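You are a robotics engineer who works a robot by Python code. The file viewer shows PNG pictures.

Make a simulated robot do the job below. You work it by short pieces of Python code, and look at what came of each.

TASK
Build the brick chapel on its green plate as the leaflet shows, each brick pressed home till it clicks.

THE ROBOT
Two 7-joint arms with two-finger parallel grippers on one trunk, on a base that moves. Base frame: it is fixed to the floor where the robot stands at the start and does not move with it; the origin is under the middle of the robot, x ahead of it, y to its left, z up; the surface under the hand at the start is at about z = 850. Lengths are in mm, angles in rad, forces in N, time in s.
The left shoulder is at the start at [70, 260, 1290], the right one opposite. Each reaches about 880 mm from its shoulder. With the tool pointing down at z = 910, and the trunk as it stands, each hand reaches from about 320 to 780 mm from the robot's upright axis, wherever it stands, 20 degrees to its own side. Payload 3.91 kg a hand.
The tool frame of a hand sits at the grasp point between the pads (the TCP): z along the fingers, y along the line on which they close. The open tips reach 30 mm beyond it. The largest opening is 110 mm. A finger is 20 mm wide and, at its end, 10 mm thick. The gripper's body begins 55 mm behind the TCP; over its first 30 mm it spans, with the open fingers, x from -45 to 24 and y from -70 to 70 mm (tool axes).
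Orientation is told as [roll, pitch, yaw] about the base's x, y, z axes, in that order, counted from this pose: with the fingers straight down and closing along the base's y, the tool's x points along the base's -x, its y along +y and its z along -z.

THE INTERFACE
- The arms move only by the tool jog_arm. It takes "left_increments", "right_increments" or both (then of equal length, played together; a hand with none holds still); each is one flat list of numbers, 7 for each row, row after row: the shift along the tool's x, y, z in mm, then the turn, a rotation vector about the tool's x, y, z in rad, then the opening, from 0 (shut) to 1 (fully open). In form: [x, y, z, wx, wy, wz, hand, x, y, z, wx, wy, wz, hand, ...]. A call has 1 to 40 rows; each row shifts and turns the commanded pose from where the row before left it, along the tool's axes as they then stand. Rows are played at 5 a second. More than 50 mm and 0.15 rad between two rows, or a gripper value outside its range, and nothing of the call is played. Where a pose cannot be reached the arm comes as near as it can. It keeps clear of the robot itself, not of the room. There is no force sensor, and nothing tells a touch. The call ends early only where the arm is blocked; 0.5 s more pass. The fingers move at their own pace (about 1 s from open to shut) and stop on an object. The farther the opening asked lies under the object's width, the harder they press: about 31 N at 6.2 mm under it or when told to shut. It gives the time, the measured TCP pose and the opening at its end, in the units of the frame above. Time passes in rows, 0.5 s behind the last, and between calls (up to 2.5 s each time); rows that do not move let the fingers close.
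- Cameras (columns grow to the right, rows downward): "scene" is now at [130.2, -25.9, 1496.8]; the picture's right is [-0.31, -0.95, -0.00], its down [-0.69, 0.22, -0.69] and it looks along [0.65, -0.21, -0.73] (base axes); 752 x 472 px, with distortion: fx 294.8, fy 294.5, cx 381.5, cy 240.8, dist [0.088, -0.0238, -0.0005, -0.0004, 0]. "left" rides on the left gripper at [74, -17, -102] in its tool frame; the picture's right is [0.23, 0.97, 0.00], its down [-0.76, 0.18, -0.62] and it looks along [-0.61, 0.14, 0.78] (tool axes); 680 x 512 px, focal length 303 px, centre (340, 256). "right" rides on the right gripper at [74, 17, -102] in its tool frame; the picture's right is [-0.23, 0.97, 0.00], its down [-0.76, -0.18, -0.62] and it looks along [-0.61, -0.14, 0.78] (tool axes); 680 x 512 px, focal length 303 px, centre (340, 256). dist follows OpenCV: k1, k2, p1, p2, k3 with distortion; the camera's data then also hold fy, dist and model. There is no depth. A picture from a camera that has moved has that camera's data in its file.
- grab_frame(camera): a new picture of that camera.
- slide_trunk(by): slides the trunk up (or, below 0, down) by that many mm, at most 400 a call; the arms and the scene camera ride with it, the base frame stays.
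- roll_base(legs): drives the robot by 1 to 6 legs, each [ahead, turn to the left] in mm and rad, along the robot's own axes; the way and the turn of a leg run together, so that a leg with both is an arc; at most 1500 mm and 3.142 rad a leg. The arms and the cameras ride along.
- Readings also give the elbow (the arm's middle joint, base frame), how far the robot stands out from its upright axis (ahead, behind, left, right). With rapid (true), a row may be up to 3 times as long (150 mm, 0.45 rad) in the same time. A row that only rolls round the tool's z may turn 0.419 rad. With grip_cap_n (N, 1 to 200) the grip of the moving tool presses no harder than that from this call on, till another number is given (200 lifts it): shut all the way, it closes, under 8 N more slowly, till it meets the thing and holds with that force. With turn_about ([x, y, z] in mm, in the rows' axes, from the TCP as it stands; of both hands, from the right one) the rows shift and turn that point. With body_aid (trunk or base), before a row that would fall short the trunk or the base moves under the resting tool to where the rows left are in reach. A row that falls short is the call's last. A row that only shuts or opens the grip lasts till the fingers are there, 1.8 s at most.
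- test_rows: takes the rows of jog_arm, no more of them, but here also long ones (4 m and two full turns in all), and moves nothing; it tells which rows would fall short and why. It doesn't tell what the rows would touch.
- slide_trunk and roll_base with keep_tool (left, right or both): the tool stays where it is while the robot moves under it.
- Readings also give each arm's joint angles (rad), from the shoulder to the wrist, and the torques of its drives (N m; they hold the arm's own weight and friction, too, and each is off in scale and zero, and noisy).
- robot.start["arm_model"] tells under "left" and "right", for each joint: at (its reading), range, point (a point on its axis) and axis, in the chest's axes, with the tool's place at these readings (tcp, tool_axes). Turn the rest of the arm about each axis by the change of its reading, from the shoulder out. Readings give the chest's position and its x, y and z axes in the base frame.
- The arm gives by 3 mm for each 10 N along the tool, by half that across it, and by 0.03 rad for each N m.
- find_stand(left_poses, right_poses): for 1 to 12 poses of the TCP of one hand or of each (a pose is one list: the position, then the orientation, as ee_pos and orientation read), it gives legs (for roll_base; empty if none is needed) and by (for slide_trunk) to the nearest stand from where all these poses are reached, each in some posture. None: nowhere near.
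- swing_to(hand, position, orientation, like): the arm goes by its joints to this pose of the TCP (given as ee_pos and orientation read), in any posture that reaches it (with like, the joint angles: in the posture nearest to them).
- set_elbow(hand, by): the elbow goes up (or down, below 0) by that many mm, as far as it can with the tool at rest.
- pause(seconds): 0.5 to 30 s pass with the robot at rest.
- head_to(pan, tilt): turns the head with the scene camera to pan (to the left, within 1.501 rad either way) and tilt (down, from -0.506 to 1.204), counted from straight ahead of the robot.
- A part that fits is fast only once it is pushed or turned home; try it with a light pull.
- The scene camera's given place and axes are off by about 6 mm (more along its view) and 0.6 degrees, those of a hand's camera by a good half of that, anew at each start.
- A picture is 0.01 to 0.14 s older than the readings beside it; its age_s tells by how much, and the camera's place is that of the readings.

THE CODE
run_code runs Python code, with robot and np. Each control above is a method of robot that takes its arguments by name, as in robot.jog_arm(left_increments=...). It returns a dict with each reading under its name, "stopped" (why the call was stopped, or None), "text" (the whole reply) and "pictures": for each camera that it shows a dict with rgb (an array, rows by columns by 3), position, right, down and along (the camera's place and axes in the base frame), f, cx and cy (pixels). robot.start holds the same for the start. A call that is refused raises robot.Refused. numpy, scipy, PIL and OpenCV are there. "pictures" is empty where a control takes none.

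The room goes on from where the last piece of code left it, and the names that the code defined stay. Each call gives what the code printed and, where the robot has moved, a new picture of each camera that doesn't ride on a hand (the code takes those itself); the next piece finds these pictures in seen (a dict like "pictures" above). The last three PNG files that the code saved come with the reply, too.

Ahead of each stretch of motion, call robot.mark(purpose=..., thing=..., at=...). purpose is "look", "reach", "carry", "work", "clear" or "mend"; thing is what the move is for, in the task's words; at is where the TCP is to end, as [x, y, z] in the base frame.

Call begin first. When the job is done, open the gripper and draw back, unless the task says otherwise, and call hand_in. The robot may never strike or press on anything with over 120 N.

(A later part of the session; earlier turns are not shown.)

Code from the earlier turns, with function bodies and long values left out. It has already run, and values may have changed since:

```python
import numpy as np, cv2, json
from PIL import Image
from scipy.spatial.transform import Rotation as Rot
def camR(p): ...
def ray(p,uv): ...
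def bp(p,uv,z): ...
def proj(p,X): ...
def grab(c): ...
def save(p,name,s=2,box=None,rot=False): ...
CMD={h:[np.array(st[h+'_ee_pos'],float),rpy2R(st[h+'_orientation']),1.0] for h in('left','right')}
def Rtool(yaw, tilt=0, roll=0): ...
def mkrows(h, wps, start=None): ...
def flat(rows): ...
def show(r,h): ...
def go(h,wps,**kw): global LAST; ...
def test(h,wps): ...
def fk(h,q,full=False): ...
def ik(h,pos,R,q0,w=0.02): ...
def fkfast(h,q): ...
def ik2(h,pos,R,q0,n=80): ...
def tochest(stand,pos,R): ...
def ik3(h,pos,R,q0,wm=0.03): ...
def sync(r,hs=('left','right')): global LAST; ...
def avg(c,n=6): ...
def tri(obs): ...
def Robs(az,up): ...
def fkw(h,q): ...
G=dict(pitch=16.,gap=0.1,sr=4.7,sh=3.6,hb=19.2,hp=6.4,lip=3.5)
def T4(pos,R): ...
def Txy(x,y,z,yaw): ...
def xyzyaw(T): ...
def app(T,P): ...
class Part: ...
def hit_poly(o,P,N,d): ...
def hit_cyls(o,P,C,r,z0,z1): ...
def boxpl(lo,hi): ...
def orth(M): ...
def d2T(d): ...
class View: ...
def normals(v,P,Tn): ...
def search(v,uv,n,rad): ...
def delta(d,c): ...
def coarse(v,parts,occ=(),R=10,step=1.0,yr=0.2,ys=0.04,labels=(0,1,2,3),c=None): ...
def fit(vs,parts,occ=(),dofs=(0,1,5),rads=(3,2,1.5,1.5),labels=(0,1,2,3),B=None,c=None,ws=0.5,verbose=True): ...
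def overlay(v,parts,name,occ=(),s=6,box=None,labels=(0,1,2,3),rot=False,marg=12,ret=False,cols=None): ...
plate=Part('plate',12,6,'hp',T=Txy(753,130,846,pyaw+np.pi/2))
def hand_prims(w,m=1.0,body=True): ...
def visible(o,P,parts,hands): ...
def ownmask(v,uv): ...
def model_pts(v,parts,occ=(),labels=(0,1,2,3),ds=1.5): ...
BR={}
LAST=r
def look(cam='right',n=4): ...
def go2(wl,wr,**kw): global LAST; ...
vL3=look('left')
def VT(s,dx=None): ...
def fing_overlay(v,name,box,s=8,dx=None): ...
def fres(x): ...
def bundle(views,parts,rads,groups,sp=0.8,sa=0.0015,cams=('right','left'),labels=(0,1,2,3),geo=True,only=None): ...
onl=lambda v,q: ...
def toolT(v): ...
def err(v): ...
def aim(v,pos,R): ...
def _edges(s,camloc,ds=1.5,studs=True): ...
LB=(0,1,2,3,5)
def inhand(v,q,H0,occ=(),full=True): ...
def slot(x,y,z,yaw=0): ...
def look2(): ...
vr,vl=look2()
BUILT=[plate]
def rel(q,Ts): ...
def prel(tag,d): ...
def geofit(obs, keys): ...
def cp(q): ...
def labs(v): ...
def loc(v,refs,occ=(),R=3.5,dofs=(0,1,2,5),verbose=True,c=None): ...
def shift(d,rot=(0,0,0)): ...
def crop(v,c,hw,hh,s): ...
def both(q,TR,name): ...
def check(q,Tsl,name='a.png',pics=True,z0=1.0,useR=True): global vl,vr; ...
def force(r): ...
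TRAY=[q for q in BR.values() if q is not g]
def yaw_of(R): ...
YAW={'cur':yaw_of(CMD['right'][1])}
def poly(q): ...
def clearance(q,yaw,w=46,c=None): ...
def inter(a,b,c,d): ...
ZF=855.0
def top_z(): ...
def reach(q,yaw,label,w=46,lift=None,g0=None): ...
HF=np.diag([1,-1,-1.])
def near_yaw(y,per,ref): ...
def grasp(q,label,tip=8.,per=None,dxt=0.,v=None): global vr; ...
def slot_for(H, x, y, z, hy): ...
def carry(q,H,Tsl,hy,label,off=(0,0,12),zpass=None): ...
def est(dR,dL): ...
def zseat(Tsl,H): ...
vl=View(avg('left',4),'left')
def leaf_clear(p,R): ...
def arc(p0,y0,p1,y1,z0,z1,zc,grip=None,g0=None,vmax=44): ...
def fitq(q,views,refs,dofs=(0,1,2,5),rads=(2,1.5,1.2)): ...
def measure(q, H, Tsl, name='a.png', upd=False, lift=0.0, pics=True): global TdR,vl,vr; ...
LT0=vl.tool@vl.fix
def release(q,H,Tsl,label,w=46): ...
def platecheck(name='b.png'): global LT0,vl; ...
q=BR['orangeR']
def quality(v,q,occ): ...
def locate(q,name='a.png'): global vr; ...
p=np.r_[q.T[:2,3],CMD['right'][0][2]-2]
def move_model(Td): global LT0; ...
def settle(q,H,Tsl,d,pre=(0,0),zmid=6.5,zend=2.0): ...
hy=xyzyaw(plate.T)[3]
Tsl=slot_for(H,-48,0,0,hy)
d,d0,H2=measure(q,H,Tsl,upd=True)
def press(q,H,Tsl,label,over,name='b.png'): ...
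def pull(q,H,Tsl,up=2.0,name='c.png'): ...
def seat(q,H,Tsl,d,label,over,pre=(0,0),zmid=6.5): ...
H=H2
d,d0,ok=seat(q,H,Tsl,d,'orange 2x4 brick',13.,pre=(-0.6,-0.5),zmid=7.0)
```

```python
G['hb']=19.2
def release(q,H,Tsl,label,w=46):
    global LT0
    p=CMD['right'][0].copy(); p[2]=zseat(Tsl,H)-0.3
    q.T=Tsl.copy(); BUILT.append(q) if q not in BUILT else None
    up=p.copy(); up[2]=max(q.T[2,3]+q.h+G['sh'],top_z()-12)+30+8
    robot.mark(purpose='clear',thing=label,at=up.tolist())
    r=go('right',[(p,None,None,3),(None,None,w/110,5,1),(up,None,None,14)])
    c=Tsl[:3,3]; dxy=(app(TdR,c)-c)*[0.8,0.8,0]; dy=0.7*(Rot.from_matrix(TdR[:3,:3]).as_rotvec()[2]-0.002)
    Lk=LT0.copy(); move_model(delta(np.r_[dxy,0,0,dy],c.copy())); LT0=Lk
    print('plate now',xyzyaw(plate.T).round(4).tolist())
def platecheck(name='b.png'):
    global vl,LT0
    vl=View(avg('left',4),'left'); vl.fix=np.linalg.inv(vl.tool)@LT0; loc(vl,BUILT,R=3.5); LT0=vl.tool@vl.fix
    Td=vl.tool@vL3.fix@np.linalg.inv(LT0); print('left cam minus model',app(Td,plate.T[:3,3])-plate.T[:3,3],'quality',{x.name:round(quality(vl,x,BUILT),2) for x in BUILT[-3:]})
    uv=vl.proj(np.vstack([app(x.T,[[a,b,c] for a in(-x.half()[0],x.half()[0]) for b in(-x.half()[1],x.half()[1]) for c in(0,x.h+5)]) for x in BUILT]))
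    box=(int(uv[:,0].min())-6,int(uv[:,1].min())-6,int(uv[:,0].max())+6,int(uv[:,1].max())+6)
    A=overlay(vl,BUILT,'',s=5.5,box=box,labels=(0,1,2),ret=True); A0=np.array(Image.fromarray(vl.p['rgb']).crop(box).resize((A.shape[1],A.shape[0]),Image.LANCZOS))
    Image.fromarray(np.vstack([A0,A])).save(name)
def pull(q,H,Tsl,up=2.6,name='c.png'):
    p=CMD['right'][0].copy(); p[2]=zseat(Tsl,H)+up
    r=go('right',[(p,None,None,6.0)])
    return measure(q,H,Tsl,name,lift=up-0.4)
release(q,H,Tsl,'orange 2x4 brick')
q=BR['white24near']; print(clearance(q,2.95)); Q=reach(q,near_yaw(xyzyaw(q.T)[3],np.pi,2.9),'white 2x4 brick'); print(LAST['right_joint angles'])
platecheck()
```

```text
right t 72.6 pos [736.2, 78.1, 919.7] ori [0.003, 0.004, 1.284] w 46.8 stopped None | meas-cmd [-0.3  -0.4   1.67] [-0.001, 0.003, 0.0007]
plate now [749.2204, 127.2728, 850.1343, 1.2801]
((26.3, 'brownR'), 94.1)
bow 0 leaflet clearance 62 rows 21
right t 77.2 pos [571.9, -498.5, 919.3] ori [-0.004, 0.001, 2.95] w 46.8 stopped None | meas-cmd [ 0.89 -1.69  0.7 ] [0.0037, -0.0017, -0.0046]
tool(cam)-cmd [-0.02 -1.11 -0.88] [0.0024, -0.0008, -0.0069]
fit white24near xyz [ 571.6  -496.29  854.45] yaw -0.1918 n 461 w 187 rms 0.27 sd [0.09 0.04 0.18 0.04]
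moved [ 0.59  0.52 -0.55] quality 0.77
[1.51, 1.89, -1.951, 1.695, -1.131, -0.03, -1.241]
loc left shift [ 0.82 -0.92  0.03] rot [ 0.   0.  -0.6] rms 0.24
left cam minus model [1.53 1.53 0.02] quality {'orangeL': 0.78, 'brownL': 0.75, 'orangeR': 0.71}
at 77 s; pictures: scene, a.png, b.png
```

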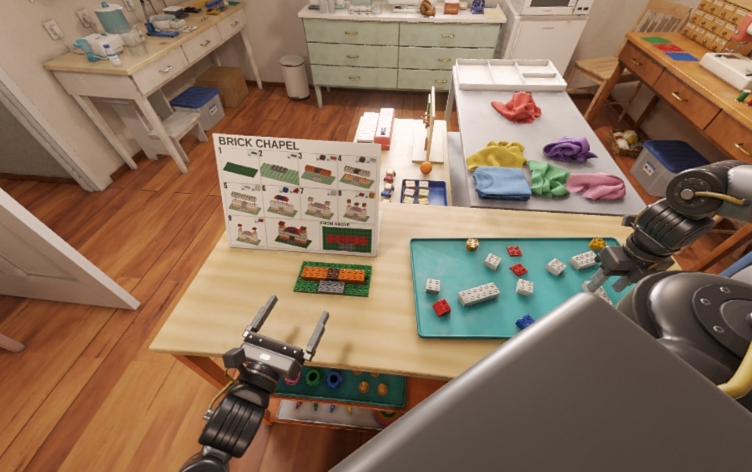

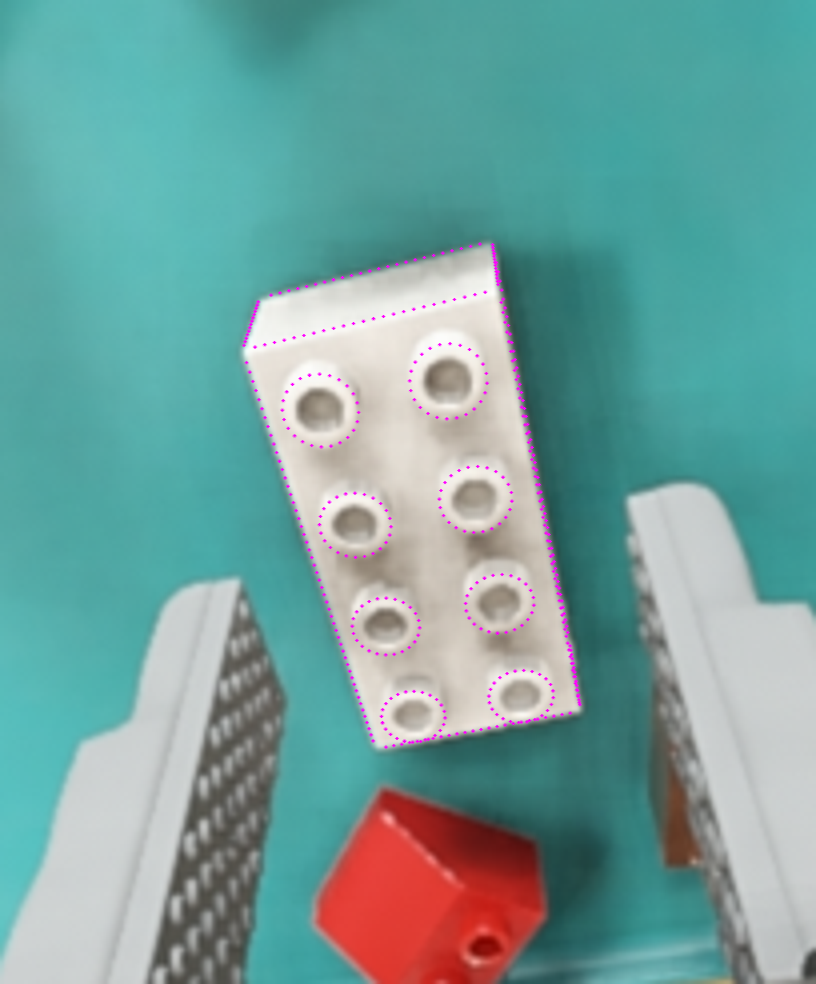

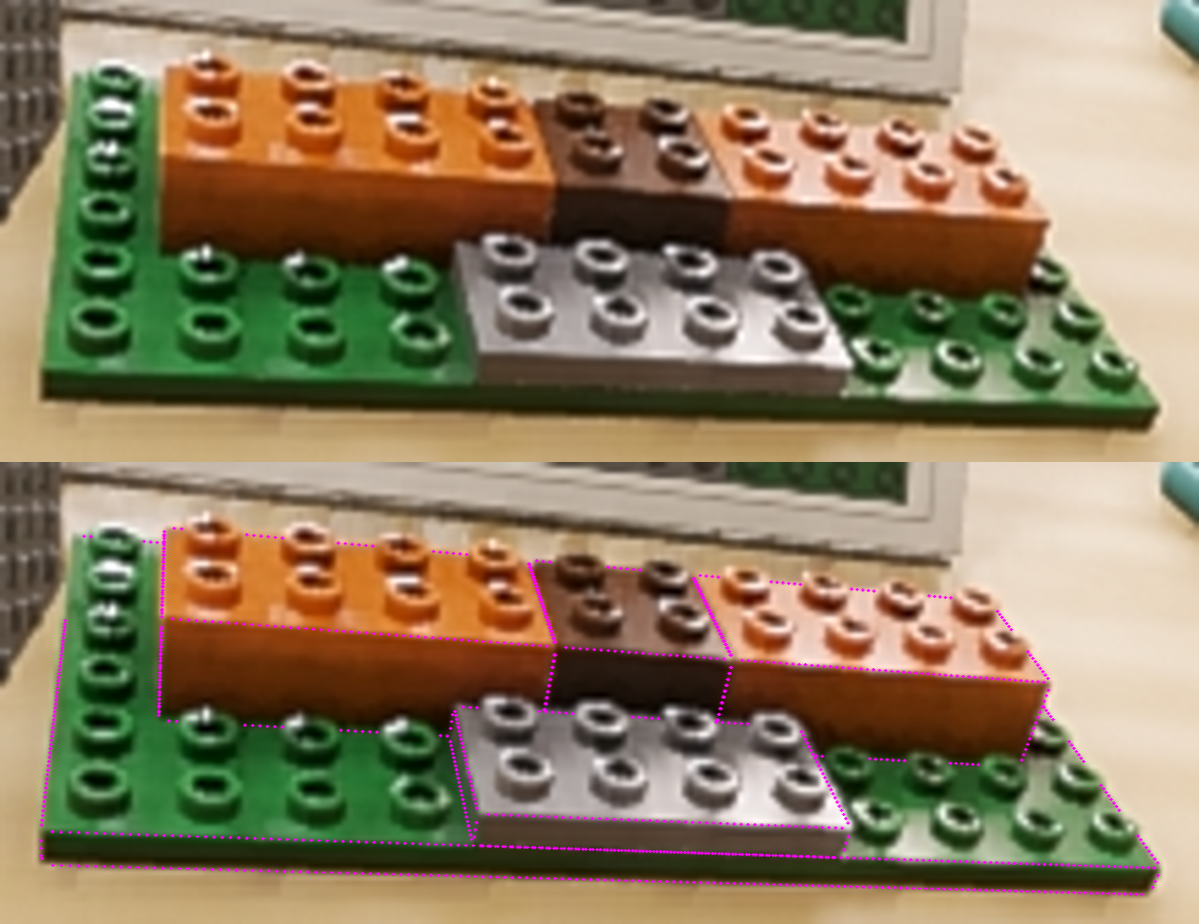

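```python
def fetch(q,label,x,z,tip=6.,off=(0,0,11),hyadd=0.,per=None,dxt=0.,zpass=None):
    global H,Tsl,d,d0,hy
    H=grasp(q,label,tip,per,dxt)
    assert 29<LAST['right_grip_width']<33
    platecheck(); hy=xyzyaw(plate.T)[3]+hyadd
    Tsl=slot_for(H,x,0,z,hy)
    carry(q,H,Tsl,hy,label,off,zpass)
    d,d0,H=measure(q,H,Tsl,upd=True)
    print('quality R %.2f L %.2f'%(quality(vr,q,BUILT),quality(vl,q,BUILT)),LAST['right_joint angles'])
assert Q>0.55
fetch(q,'white 2x4 brick',48,19.2)
```

```text
right t 79.1 pos [570.5, -495.2, 891.1] ori [0.006, -0.002, 2.957] w 30.6 stopped None | meas-cmd [-1.02  0.48 -0.23] [-0.0032, 0.0023, 0.0003]
tool(cam)-cmd [-1.23 -0.79  1.42] [-0.003, 0.0023, 0.0004]
in hand [ 0.33  0.54 36.72] rot [0.0, -0.0, 0.0035] rms 0.26
loc left shift [-0.02  0.01 -0.02] rot [ 0.   0.  -0.1] rms 0.24
left cam minus model [1.44 1.52 0.06] quality {'orangeL': 0.76, 'brownL': 0.79, 'orangeR': 0.71}
bow 0 leaflet clearance 62 rows 25
right t 84.8 pos [764.4, 173.5, 922.0] ori [0.003, -0.001, 1.287] w 30.6 stopped None | meas-cmd [ 0.32 -0.22 -1.25] [0.0038, 0.0016, 0.0033]
tool(cam)-cmd [-1.42 -0.22 -0.23] [0.0015, 0.0028, 0.0014]
loc right shift [-1.05 -0.6   0.26] rot [-0.7  6.6  1.2] rms 0.29
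by hand  d(left,front,up) 0.53 0.36 10.63  rot mrad -2.7 -0.9 0.3
loc left shift [-0.08 -0.42 -0.04] rot [ 0.   0.  -3.3] rms 0.26
R only   d(left,front,up) 0.73 0.38 10.64  rot mrad -2.7 -0.9 -1.0
both     d(left,front,up) 0.37 0.45 11.40  rot mrad -2.7 -0.9 1.8
H [ 0.49  0.63 35.95]  plate lift 0.1  tool z over seat 47.35
quality R 0.73 L 0.76 [1.55, 0.183, -1.948, 1.255, -1.201, 0.099, 1.723]
at 85 s; pictures: scene, b.png, a.png
```

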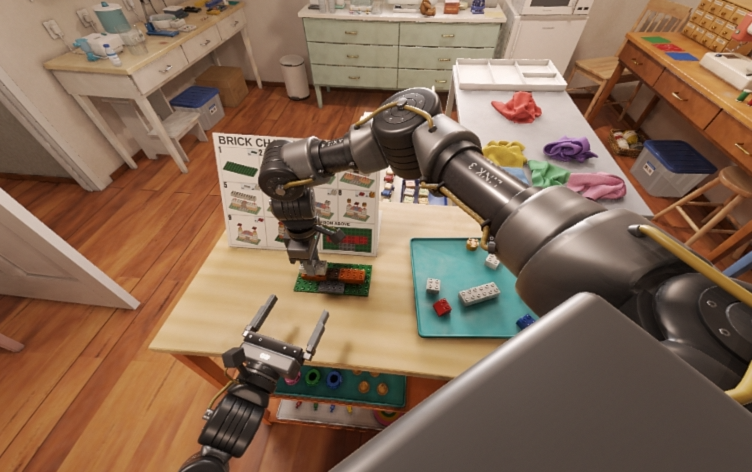

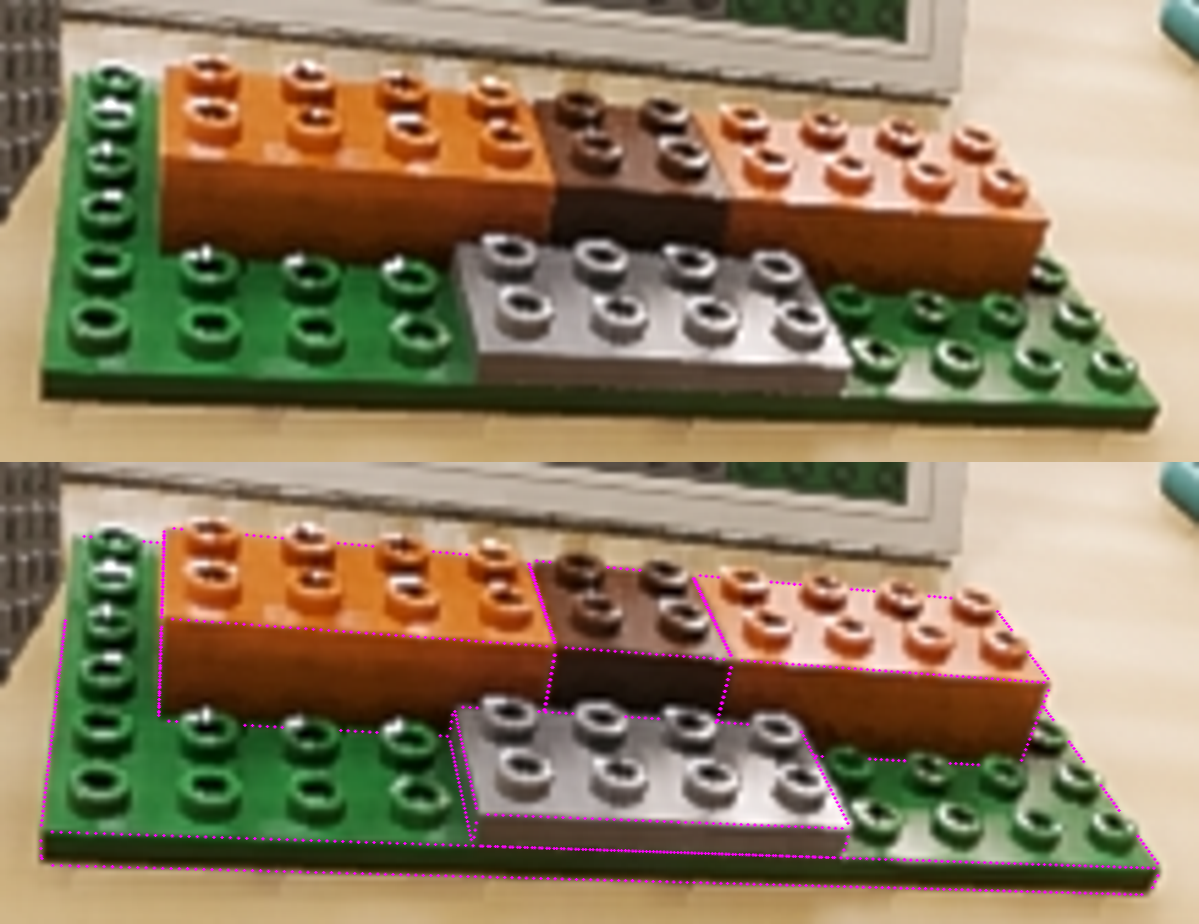

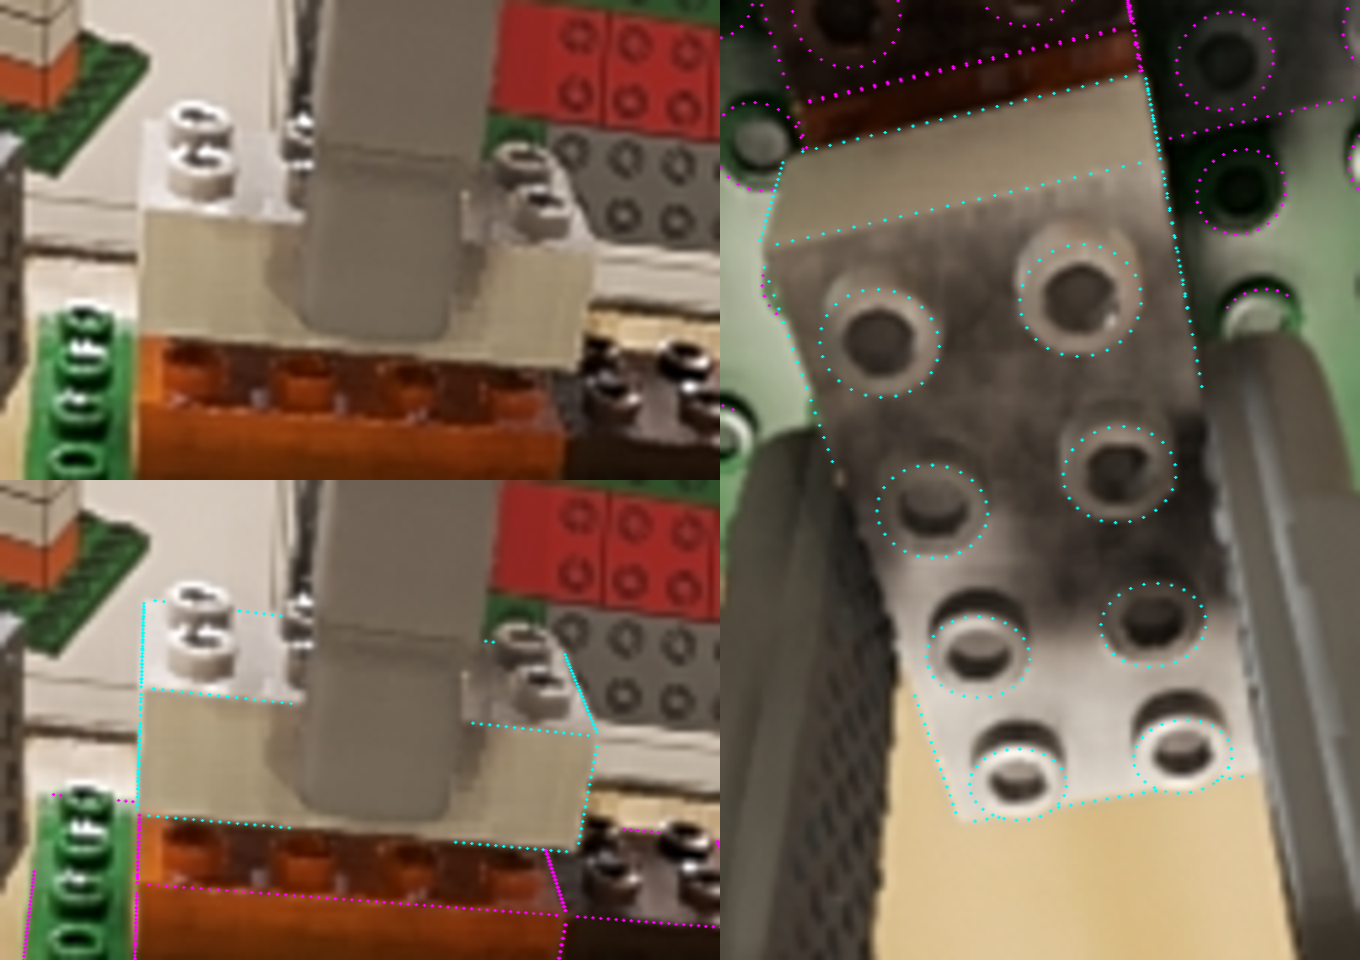

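```python
d,d0,ok=seat(q,H,Tsl,d,'white 2x4 brick',13.); print(ok)
```

```text
--- settle
right t 86.0 pos [765.3, 172.8, 915.5] ori [0.004, 0.001, 1.277] w 30.6 stopped None | meas-cmd [ 0.89 -0.44  1.65] [0.0022, 0.0031, -0.0049]
tool(cam)-cmd [-0.53  0.04  1.91] [0.0031, 0.0047, -0.0044]
loc right shift [-0.32 -0.27  0.25] rot [ 0.1  9.5 -5.2] rms 0.28
by hand  d(left,front,up) 0.04 0.27 4.16  rot mrad -3.3 -2.1 0.5
loc left shift [ 0.02 -0.51 -0.35] rot [ 0.   0.  -9.3] rms 0.24
R only   d(left,front,up) 0.38 0.19 3.46  rot mrad -3.3 -2.1 -2.0
both     d(left,front,up) 0.09 0.26 3.95  rot mrad -3.3 -2.1 -0.0
H [ 0.43  0.62 36.16]  plate lift 0.1  tool z over seat 40.11
--- press
right t 87.5 pos [764.5, 174.2, 912.3] ori [-0.003, -0.002, 1.277] w 30.6 stopped None | meas-cmd [ 0.09  0.96 13.82] [0.003, -0.0045, -0.0049]
[9.84, 0.1, 2.03, -0.62] [ 0.52 -0.01  0.22]
tool(cam)-cmd [-0.   -0.95 11.5 ] [0.0015, -0.0012, -0.0079]
loc right shift [ 0.26 -1.38 -1.57] rot [-2.4  9.1 -7. ] rms 0.28
by hand  d(left,front,up) 0.11 0.16 0.30  rot mrad -8.3 -4.6 -1.2
loc left shift [ 2.05  0.43 -1.42] rot [ 0.   0.  -6.3] rms 0.25
R only   d(left,front,up) 0.18 0.11 0.05  rot mrad -8.3 -4.6 -3.4
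both     d(left,front,up) 0.16 0.14 0.25  rot mrad -8.3 -4.6 -1.6
H [ 0.43  0.61 36.  ]  plate lift -1.8  tool z over seat 36.26
--- pull
right t 88.6 pos [765.3, 173.0, 913.5] ori [0.004, 0.001, 1.277] w 30.6 stopped None | meas-cmd [ 0.89 -0.24 -0.58] [0.0022, 0.0031, -0.0049]
tool(cam)-cmd [ 0.37 -1.04 -1.98] [0.0049, 0.0042, -0.0036]
loc right shift [ 0.49 -1.31 -1.67] rot [ 0.3 12.2 -2. ] rms 0.28
by hand  d(left,front,up) 0.09 0.06 0.25  rot mrad -6.0 -4.6 -1.9
loc left shift [-0.34 -0.66 -0.91] rot [ 0.   0.  -4.3] rms 0.24
R only   d(left,front,up) 0.13 0.01 0.05  rot mrad -6.0 -4.6 -4.1
both     d(left,front,up) 0.18 0.02 0.11  rot mrad -6.0 -4.6 -3.3
H [ 0.4   0.6  36.09]  plate lift 0.4  tool z over seat 36.20
True
at 89 s; pictures: scene, a.png, b.png, c.png
```

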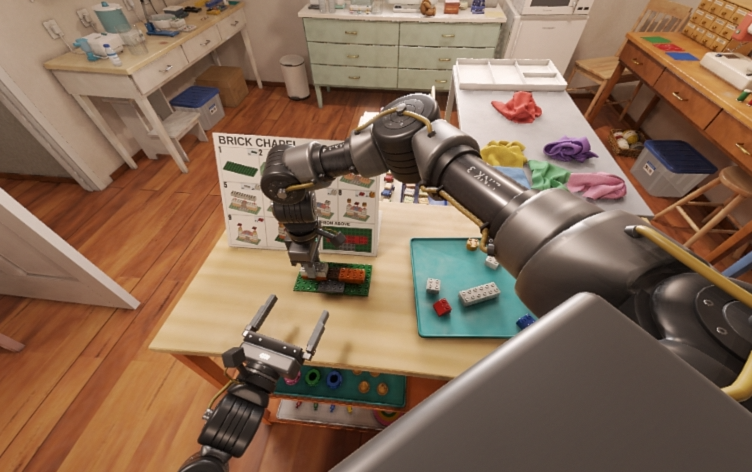

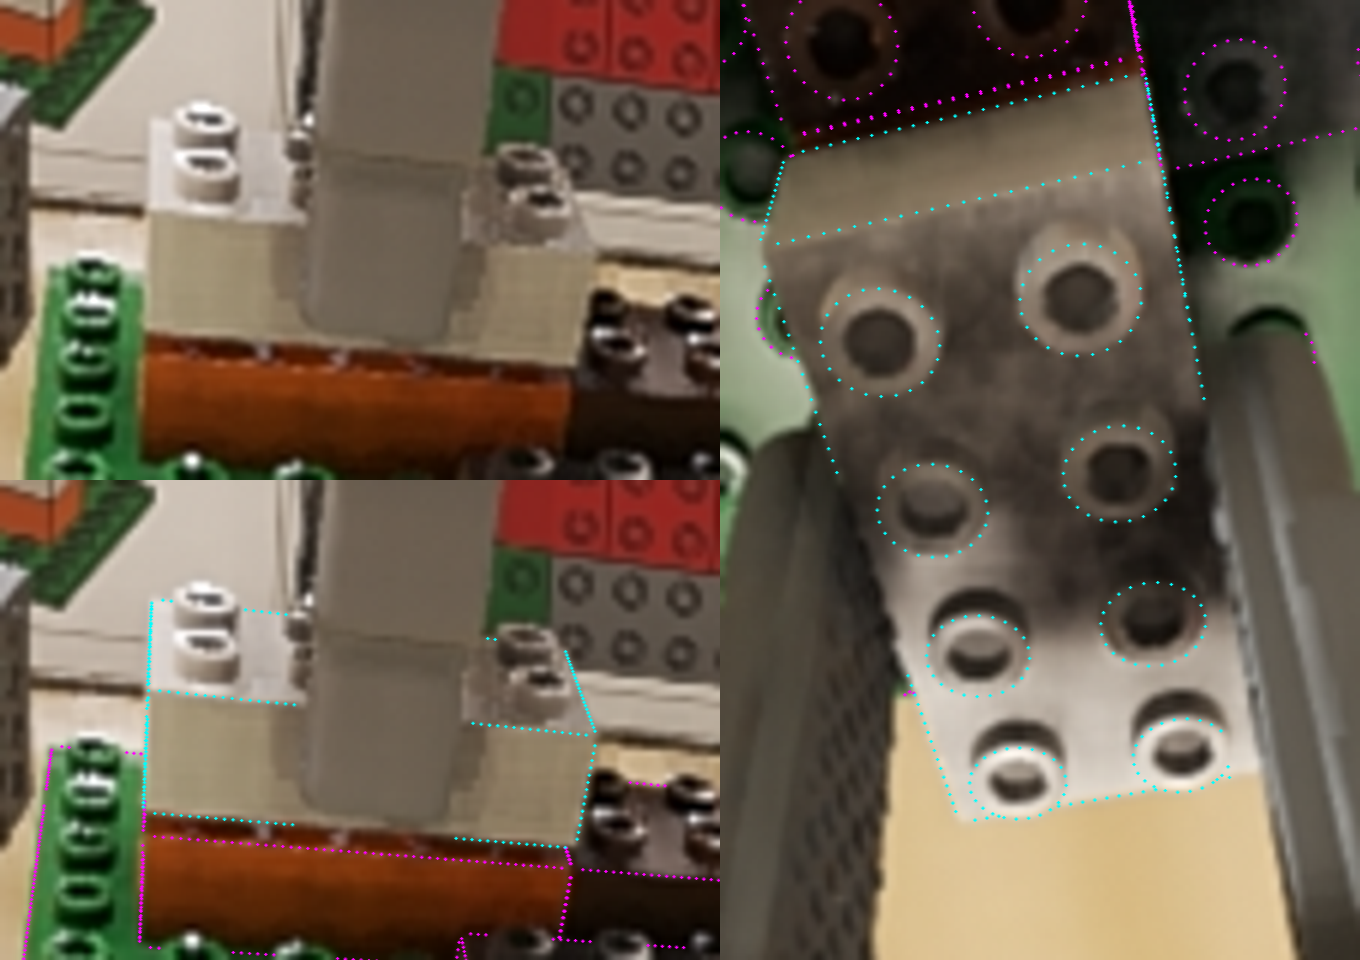

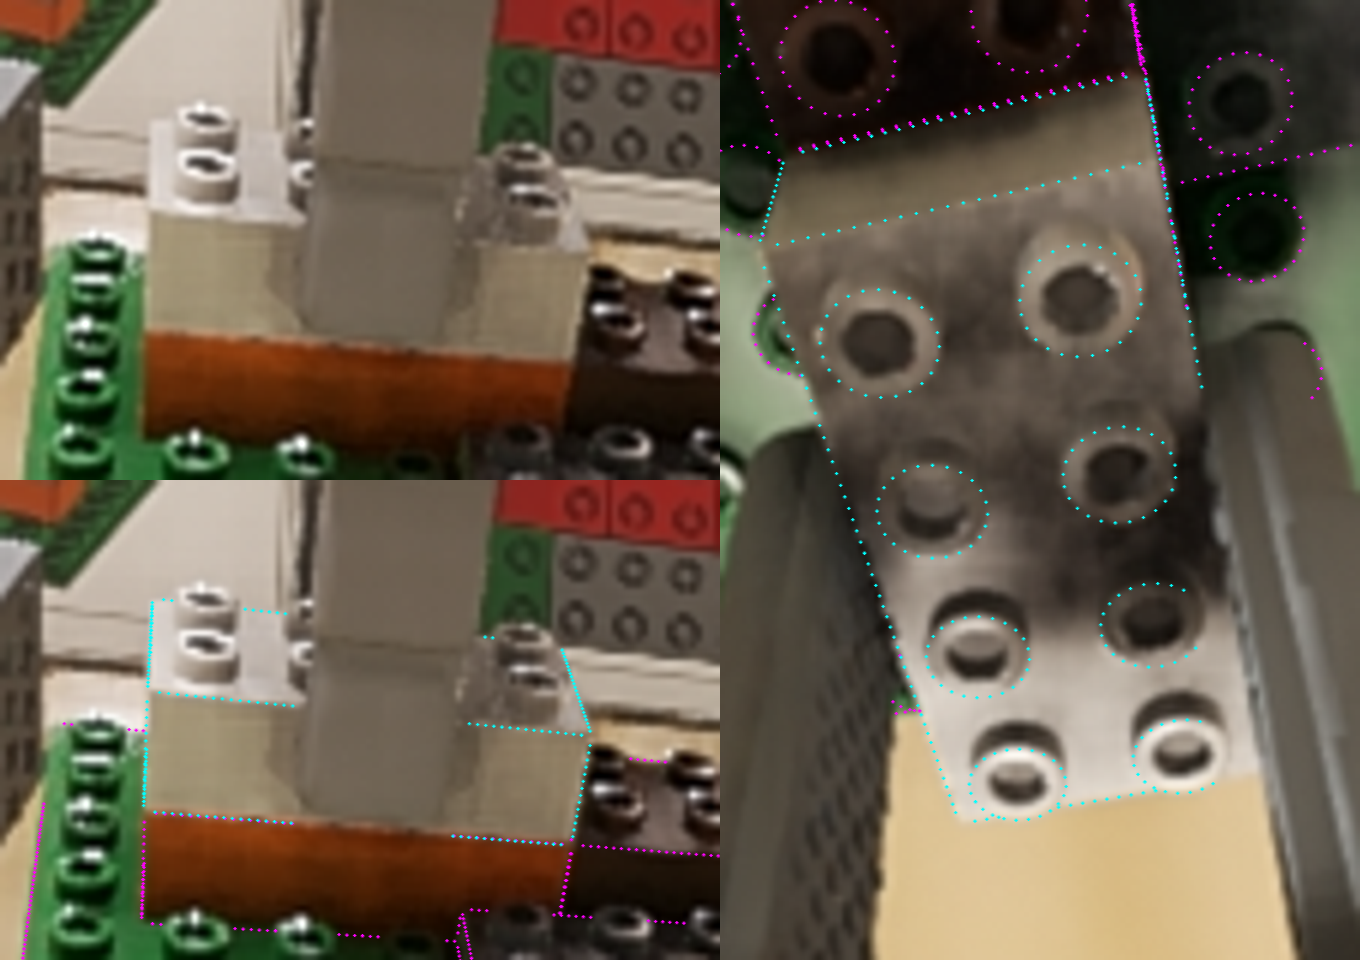

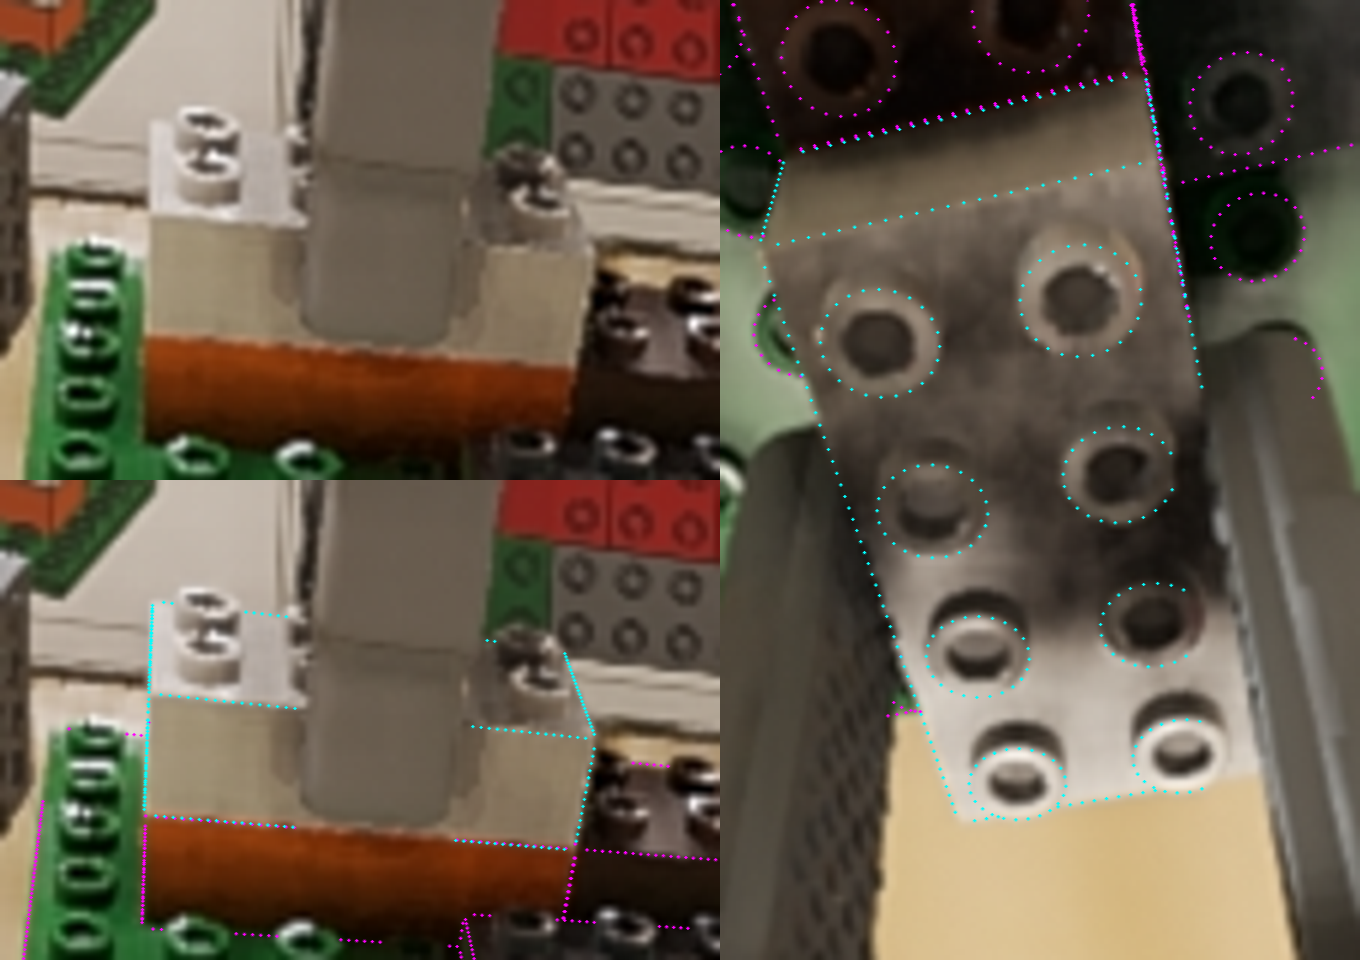

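```python
release(q,H,Tsl,'white 2x4 brick')
q=BR['brownR']; y=near_yaw(xyzyaw(q.T)[3],np.pi/2,1.28); print(y,clearance(q,y)); Q=reach(q,y,'brown 2x2 brick'); print(LAST['right_joint angles'])
platecheck()
```

```text
right t 90.1 pos [765.4, 172.6, 938.0] ori [0.002, -0.001, 1.277] w 46.6 stopped None | meas-cmd [ 0.99 -0.64  0.77] [0.0035, 0.0006, -0.0049]
plate now [749.8065, 126.2352, 850.1343, 1.2773]
1.2303632431199119 ((18.5, 'redpC'), 15.2)
bow 0 leaflet clearance 72 rows 25
right t 95.6 pos [510.7, -528.0, 917.8] ori [0.0, -0.001, 1.232] w 46.6 stopped None | meas-cmd [ 1.18  0.01 -0.8 ] [0.0009, -0.0003, 0.0016]
tool(cam)-cmd [-0.57  0.51 -0.93] [0.0004, 0.0014, -0.0011]
fit brownR xyz [ 508.96 -524.71  852.09] yaw 1.2337 n 271 w 133 rms 0.24 sd [0.07 0.11 0.24 0.08]
moved [-0.55  3.3  -2.91] quality 0.84
[1.354, 2.018, -1.929, 1.728, -1.012, 0.012, 0.38]
loc left shift [-1.18  1.32  0.32] rot [ 0.   0.  -2.7] rms 0.24
left cam minus model [0.51 1.72 0.42] quality {'brownL': 0.7, 'orangeR': 0.67, 'white24near': 0.82}
at 96 s; pictures: scene, a.png, b.png
```

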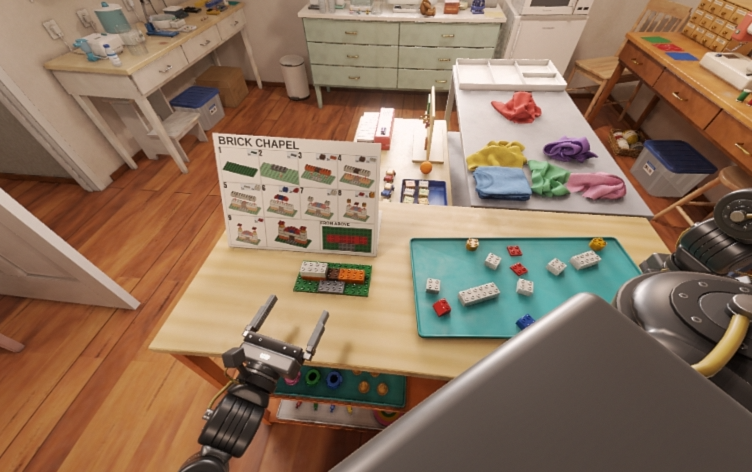

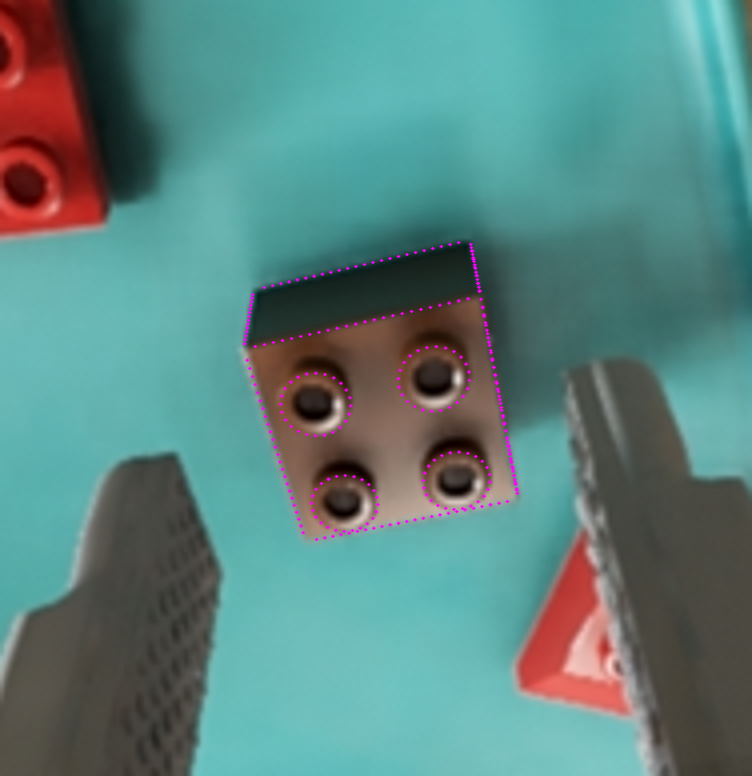

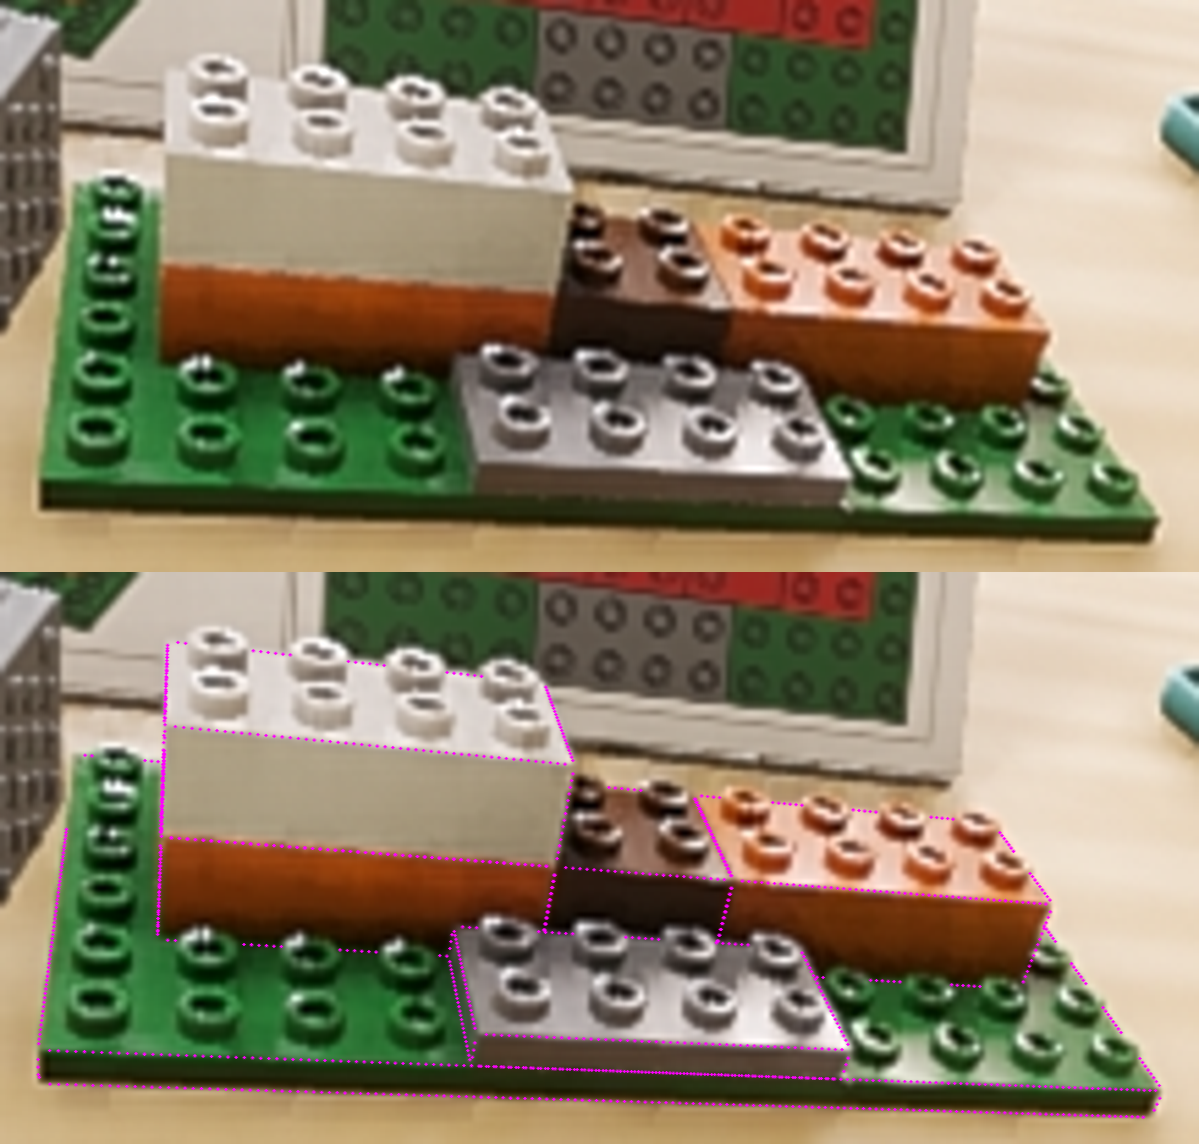

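```python
assert Q>0.55
fetch(q,'brown 2x2 brick',0,19.2,tip=7.5,off=(-4.5,0,11))
```

```text
right t 97.3 pos [510.6, -526.1, 891.0] ori [0.002, 0.001, 1.232] w 30.8 stopped None | meas-cmd [ 1.54 -1.04  0.48] [0.0001, 0.0036, -0.0028]
tool(cam)-cmd [-0.44 -0.38  0.15] [0.002, 0.0047, -0.0049]
in hand [-0.11  0.56 35.6 ] rot [0.0, -0.0, 0.0015] rms 0.23
loc left shift [ 0.28 -0.05  0.05] rot [ 0.   0.  -0.9] rms 0.24
left cam minus model [0.87 1.73 0.58] quality {'brownL': 0.68, 'orangeR': 0.7, 'white24near': 0.83}
bow 0 leaflet clearance 61 rows 25
right t 103.3 pos [749.2, 121.8, 920.9] ori [-0.003, -0.003, 1.277] w 30.8 stopped None | meas-cmd [-0.31 -0.16 -1.24] [0.004, -0.0047, -0.0018]
tool(cam)-cmd [-0.27 -0.72 -0.9 ] [0.0035, -0.0022, -0.0007]
loc right shift [ 0.19  0.81 -0.03] rot [3.8 5.7 0. ] rms 0.29
by hand  d(left,front,up) -5.54 -0.18 10.15  rot mrad -7.3 0.2 -0.8
loc left shift [-0.23 -0.11  0.12] rot [ 0.   0.  -1.5] rms 0.24
R only   d(left,front,up) -5.96 0.01 10.64  rot mrad -7.3 0.3 -17.2
both     d(left,front,up) -6.86 0.28 11.94  rot mrad -7.3 0.2 -9.6
H [ 1.21  1.02 33.81]  plate lift -0.0  tool z over seat 45.76
quality R 0.51 L 0.67 [1.555, 0.339, -1.936, 1.485, -1.199, 0.014, 1.791]
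at 103 s; pictures: scene, b.png, a.png
```

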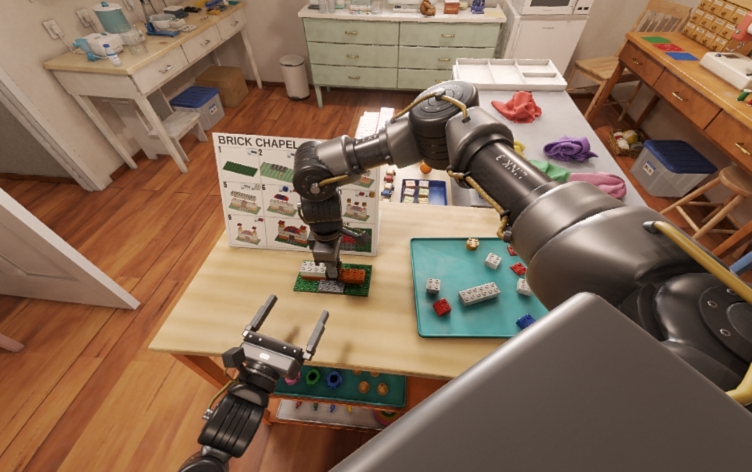

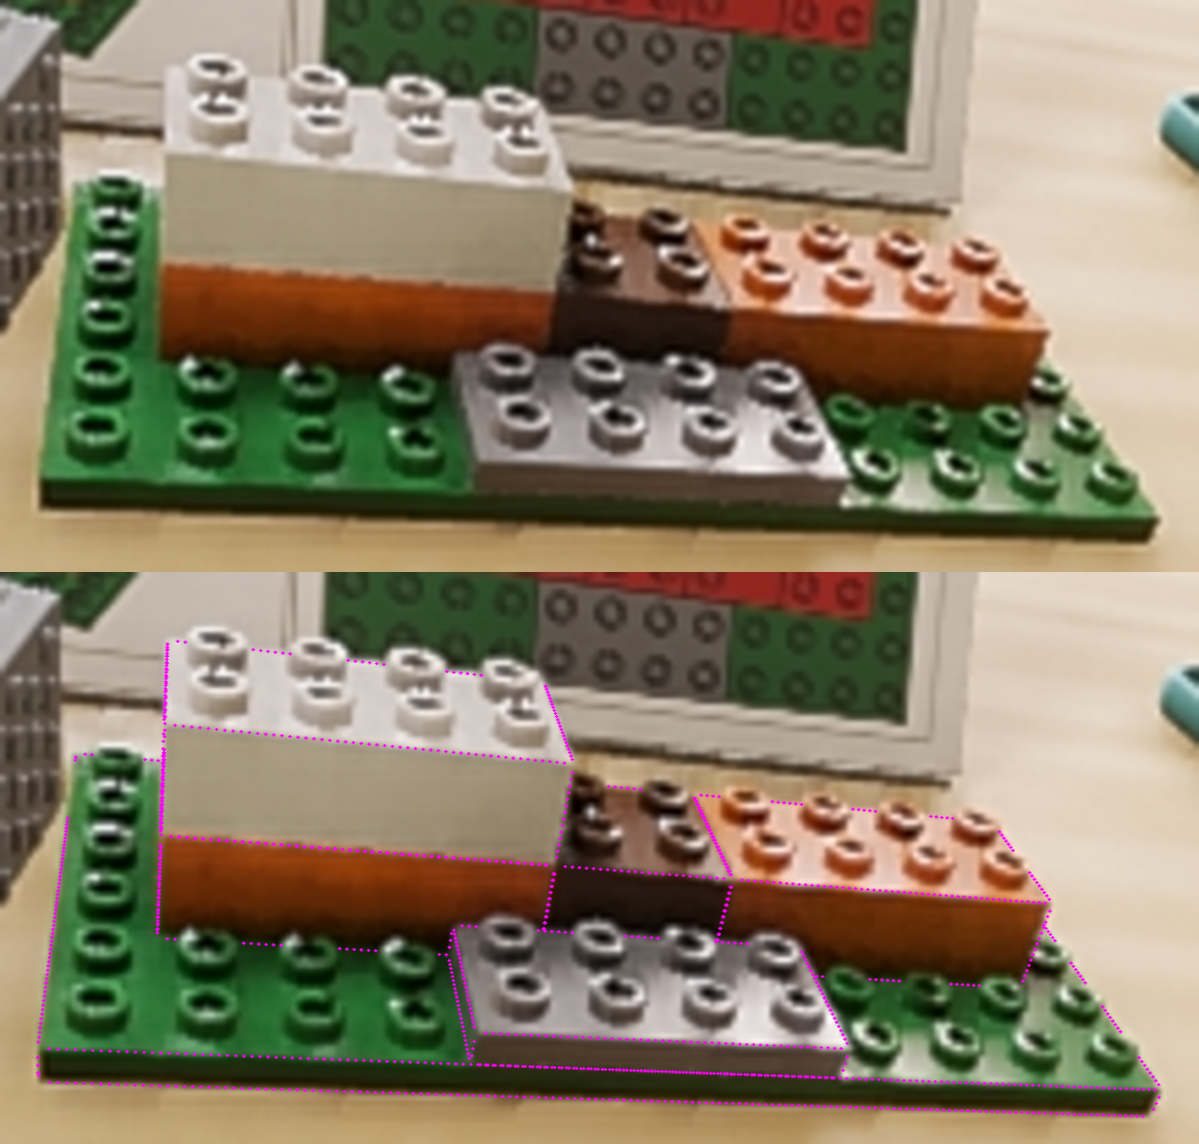

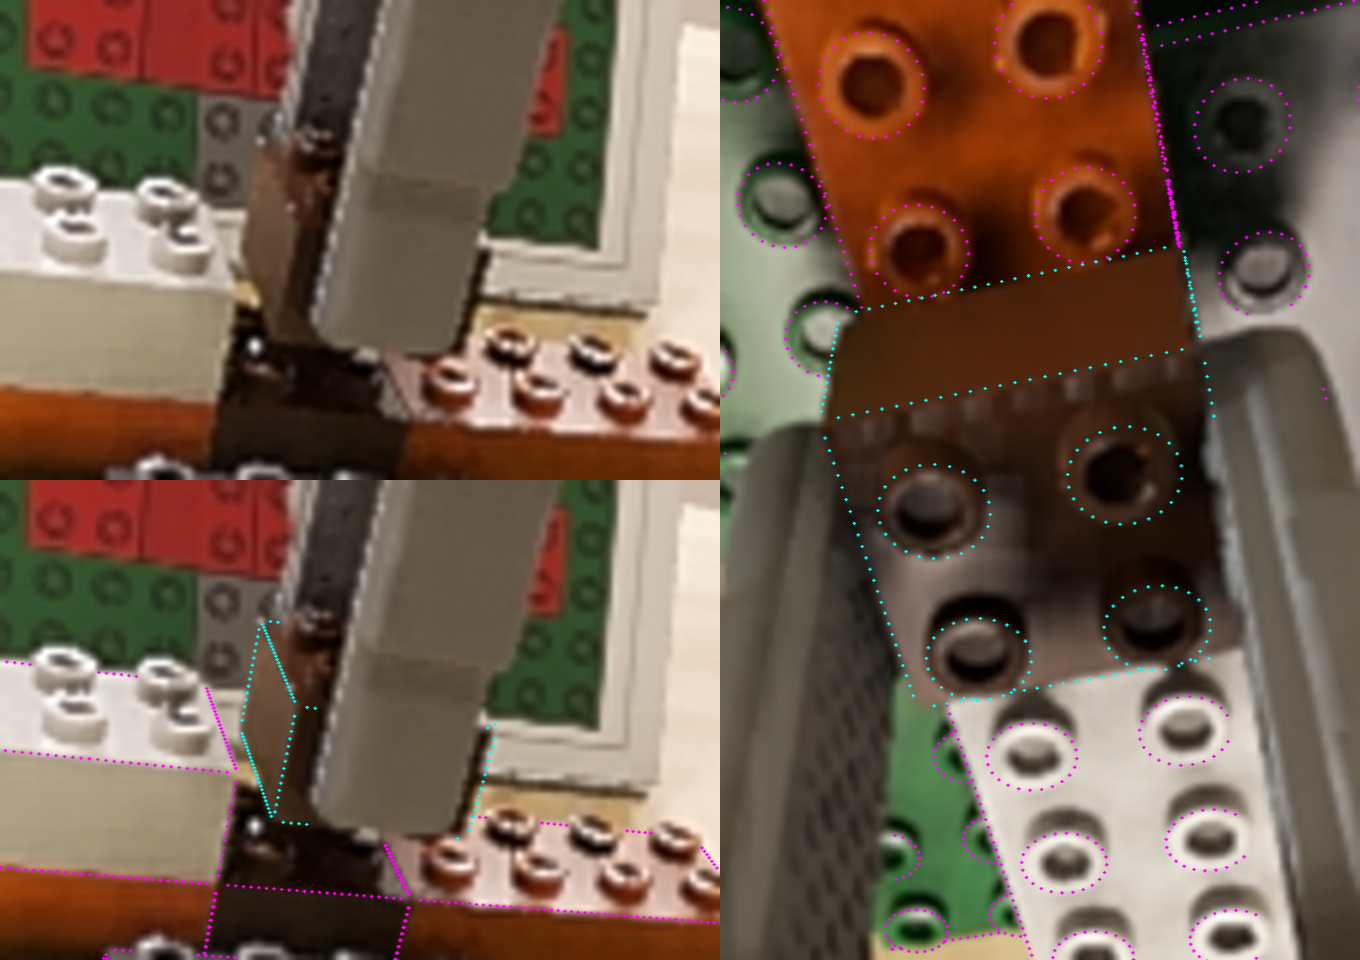

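```python
d=np.array([-6.5,0.15,11.4,0,0,-0.005]); H=T4([0.85,0.8,34.35],HF)
d,d0,ok=seat(q,H,Tsl,d,'brown 2x2 brick',10.,pre=(-0.5,0)); print(ok)
```

```text
--- settle
right t 104.5 pos [752.9, 127.6, 914.2] ori [-0.003, -0.003, 1.277] w 30.8 stopped None | meas-cmd [ 1.36 -0.54  1.46] [0.004, -0.0047, -0.0068]
tool(cam)-cmd [ 0.61 -0.7   1.74] [0.0031, -0.0012, -0.0073]
loc right shift [0.29 0.46 0.41] rot [-1.2  7.2 -1.3] rms 0.29
by hand  d(left,front,up) 0.41 -0.74 4.19  rot mrad -6.4 -4.4 0.4
loc left shift [ 0.48  0.41 -0.23] rot [ 0.   0.  -0.7] rms 0.24
R only   d(left,front,up) 1.56 -1.10 2.61  rot mrad -6.4 -4.4 -5.8
both     d(left,front,up) 1.49 -1.05 2.72  rot mrad -6.4 -4.4 -2.7
H [-0.23  0.5  35.83]  plate lift 0.4  tool z over seat 38.55
--- press
right t 105.8 pos [752.8, 127.8, 913.7] ori [-0.006, -0.002, 1.283] w 30.8 stopped None | meas-cmd [ 1.26 -0.34 13.82] [0.0022, -0.0073, -0.0008]
[8.35, -1.86, 1.49, 1.05] [ 0.49 -0.    0.24]
tool(cam)-cmd [ 0.31 -0.44 13.52] [0.0007, -0.0087, -0.0019]
loc right shift [ 0.33  0.6  -0.31] rot [0.7 3.5 0.4] rms 0.28
by hand  d(left,front,up) 0.49 -0.76 3.83  rot mrad -11.3 -1.3 4.3
loc left shift [ 2.53  1.03 -1.5 ] rot [0.  0.  0.7] rms 0.23
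R only   d(left,front,up) 1.55 -1.21 2.59  rot mrad -11.3 -1.2 -12.1
both     d(left,front,up) 1.37 -1.11 2.90  rot mrad -11.3 -1.2 -6.7
H [-0.03  0.46 35.29]  plate lift -0.3  tool z over seat 38.19
NOT HOME
False
at 106 s; pictures: scene, a.png, b.png
```

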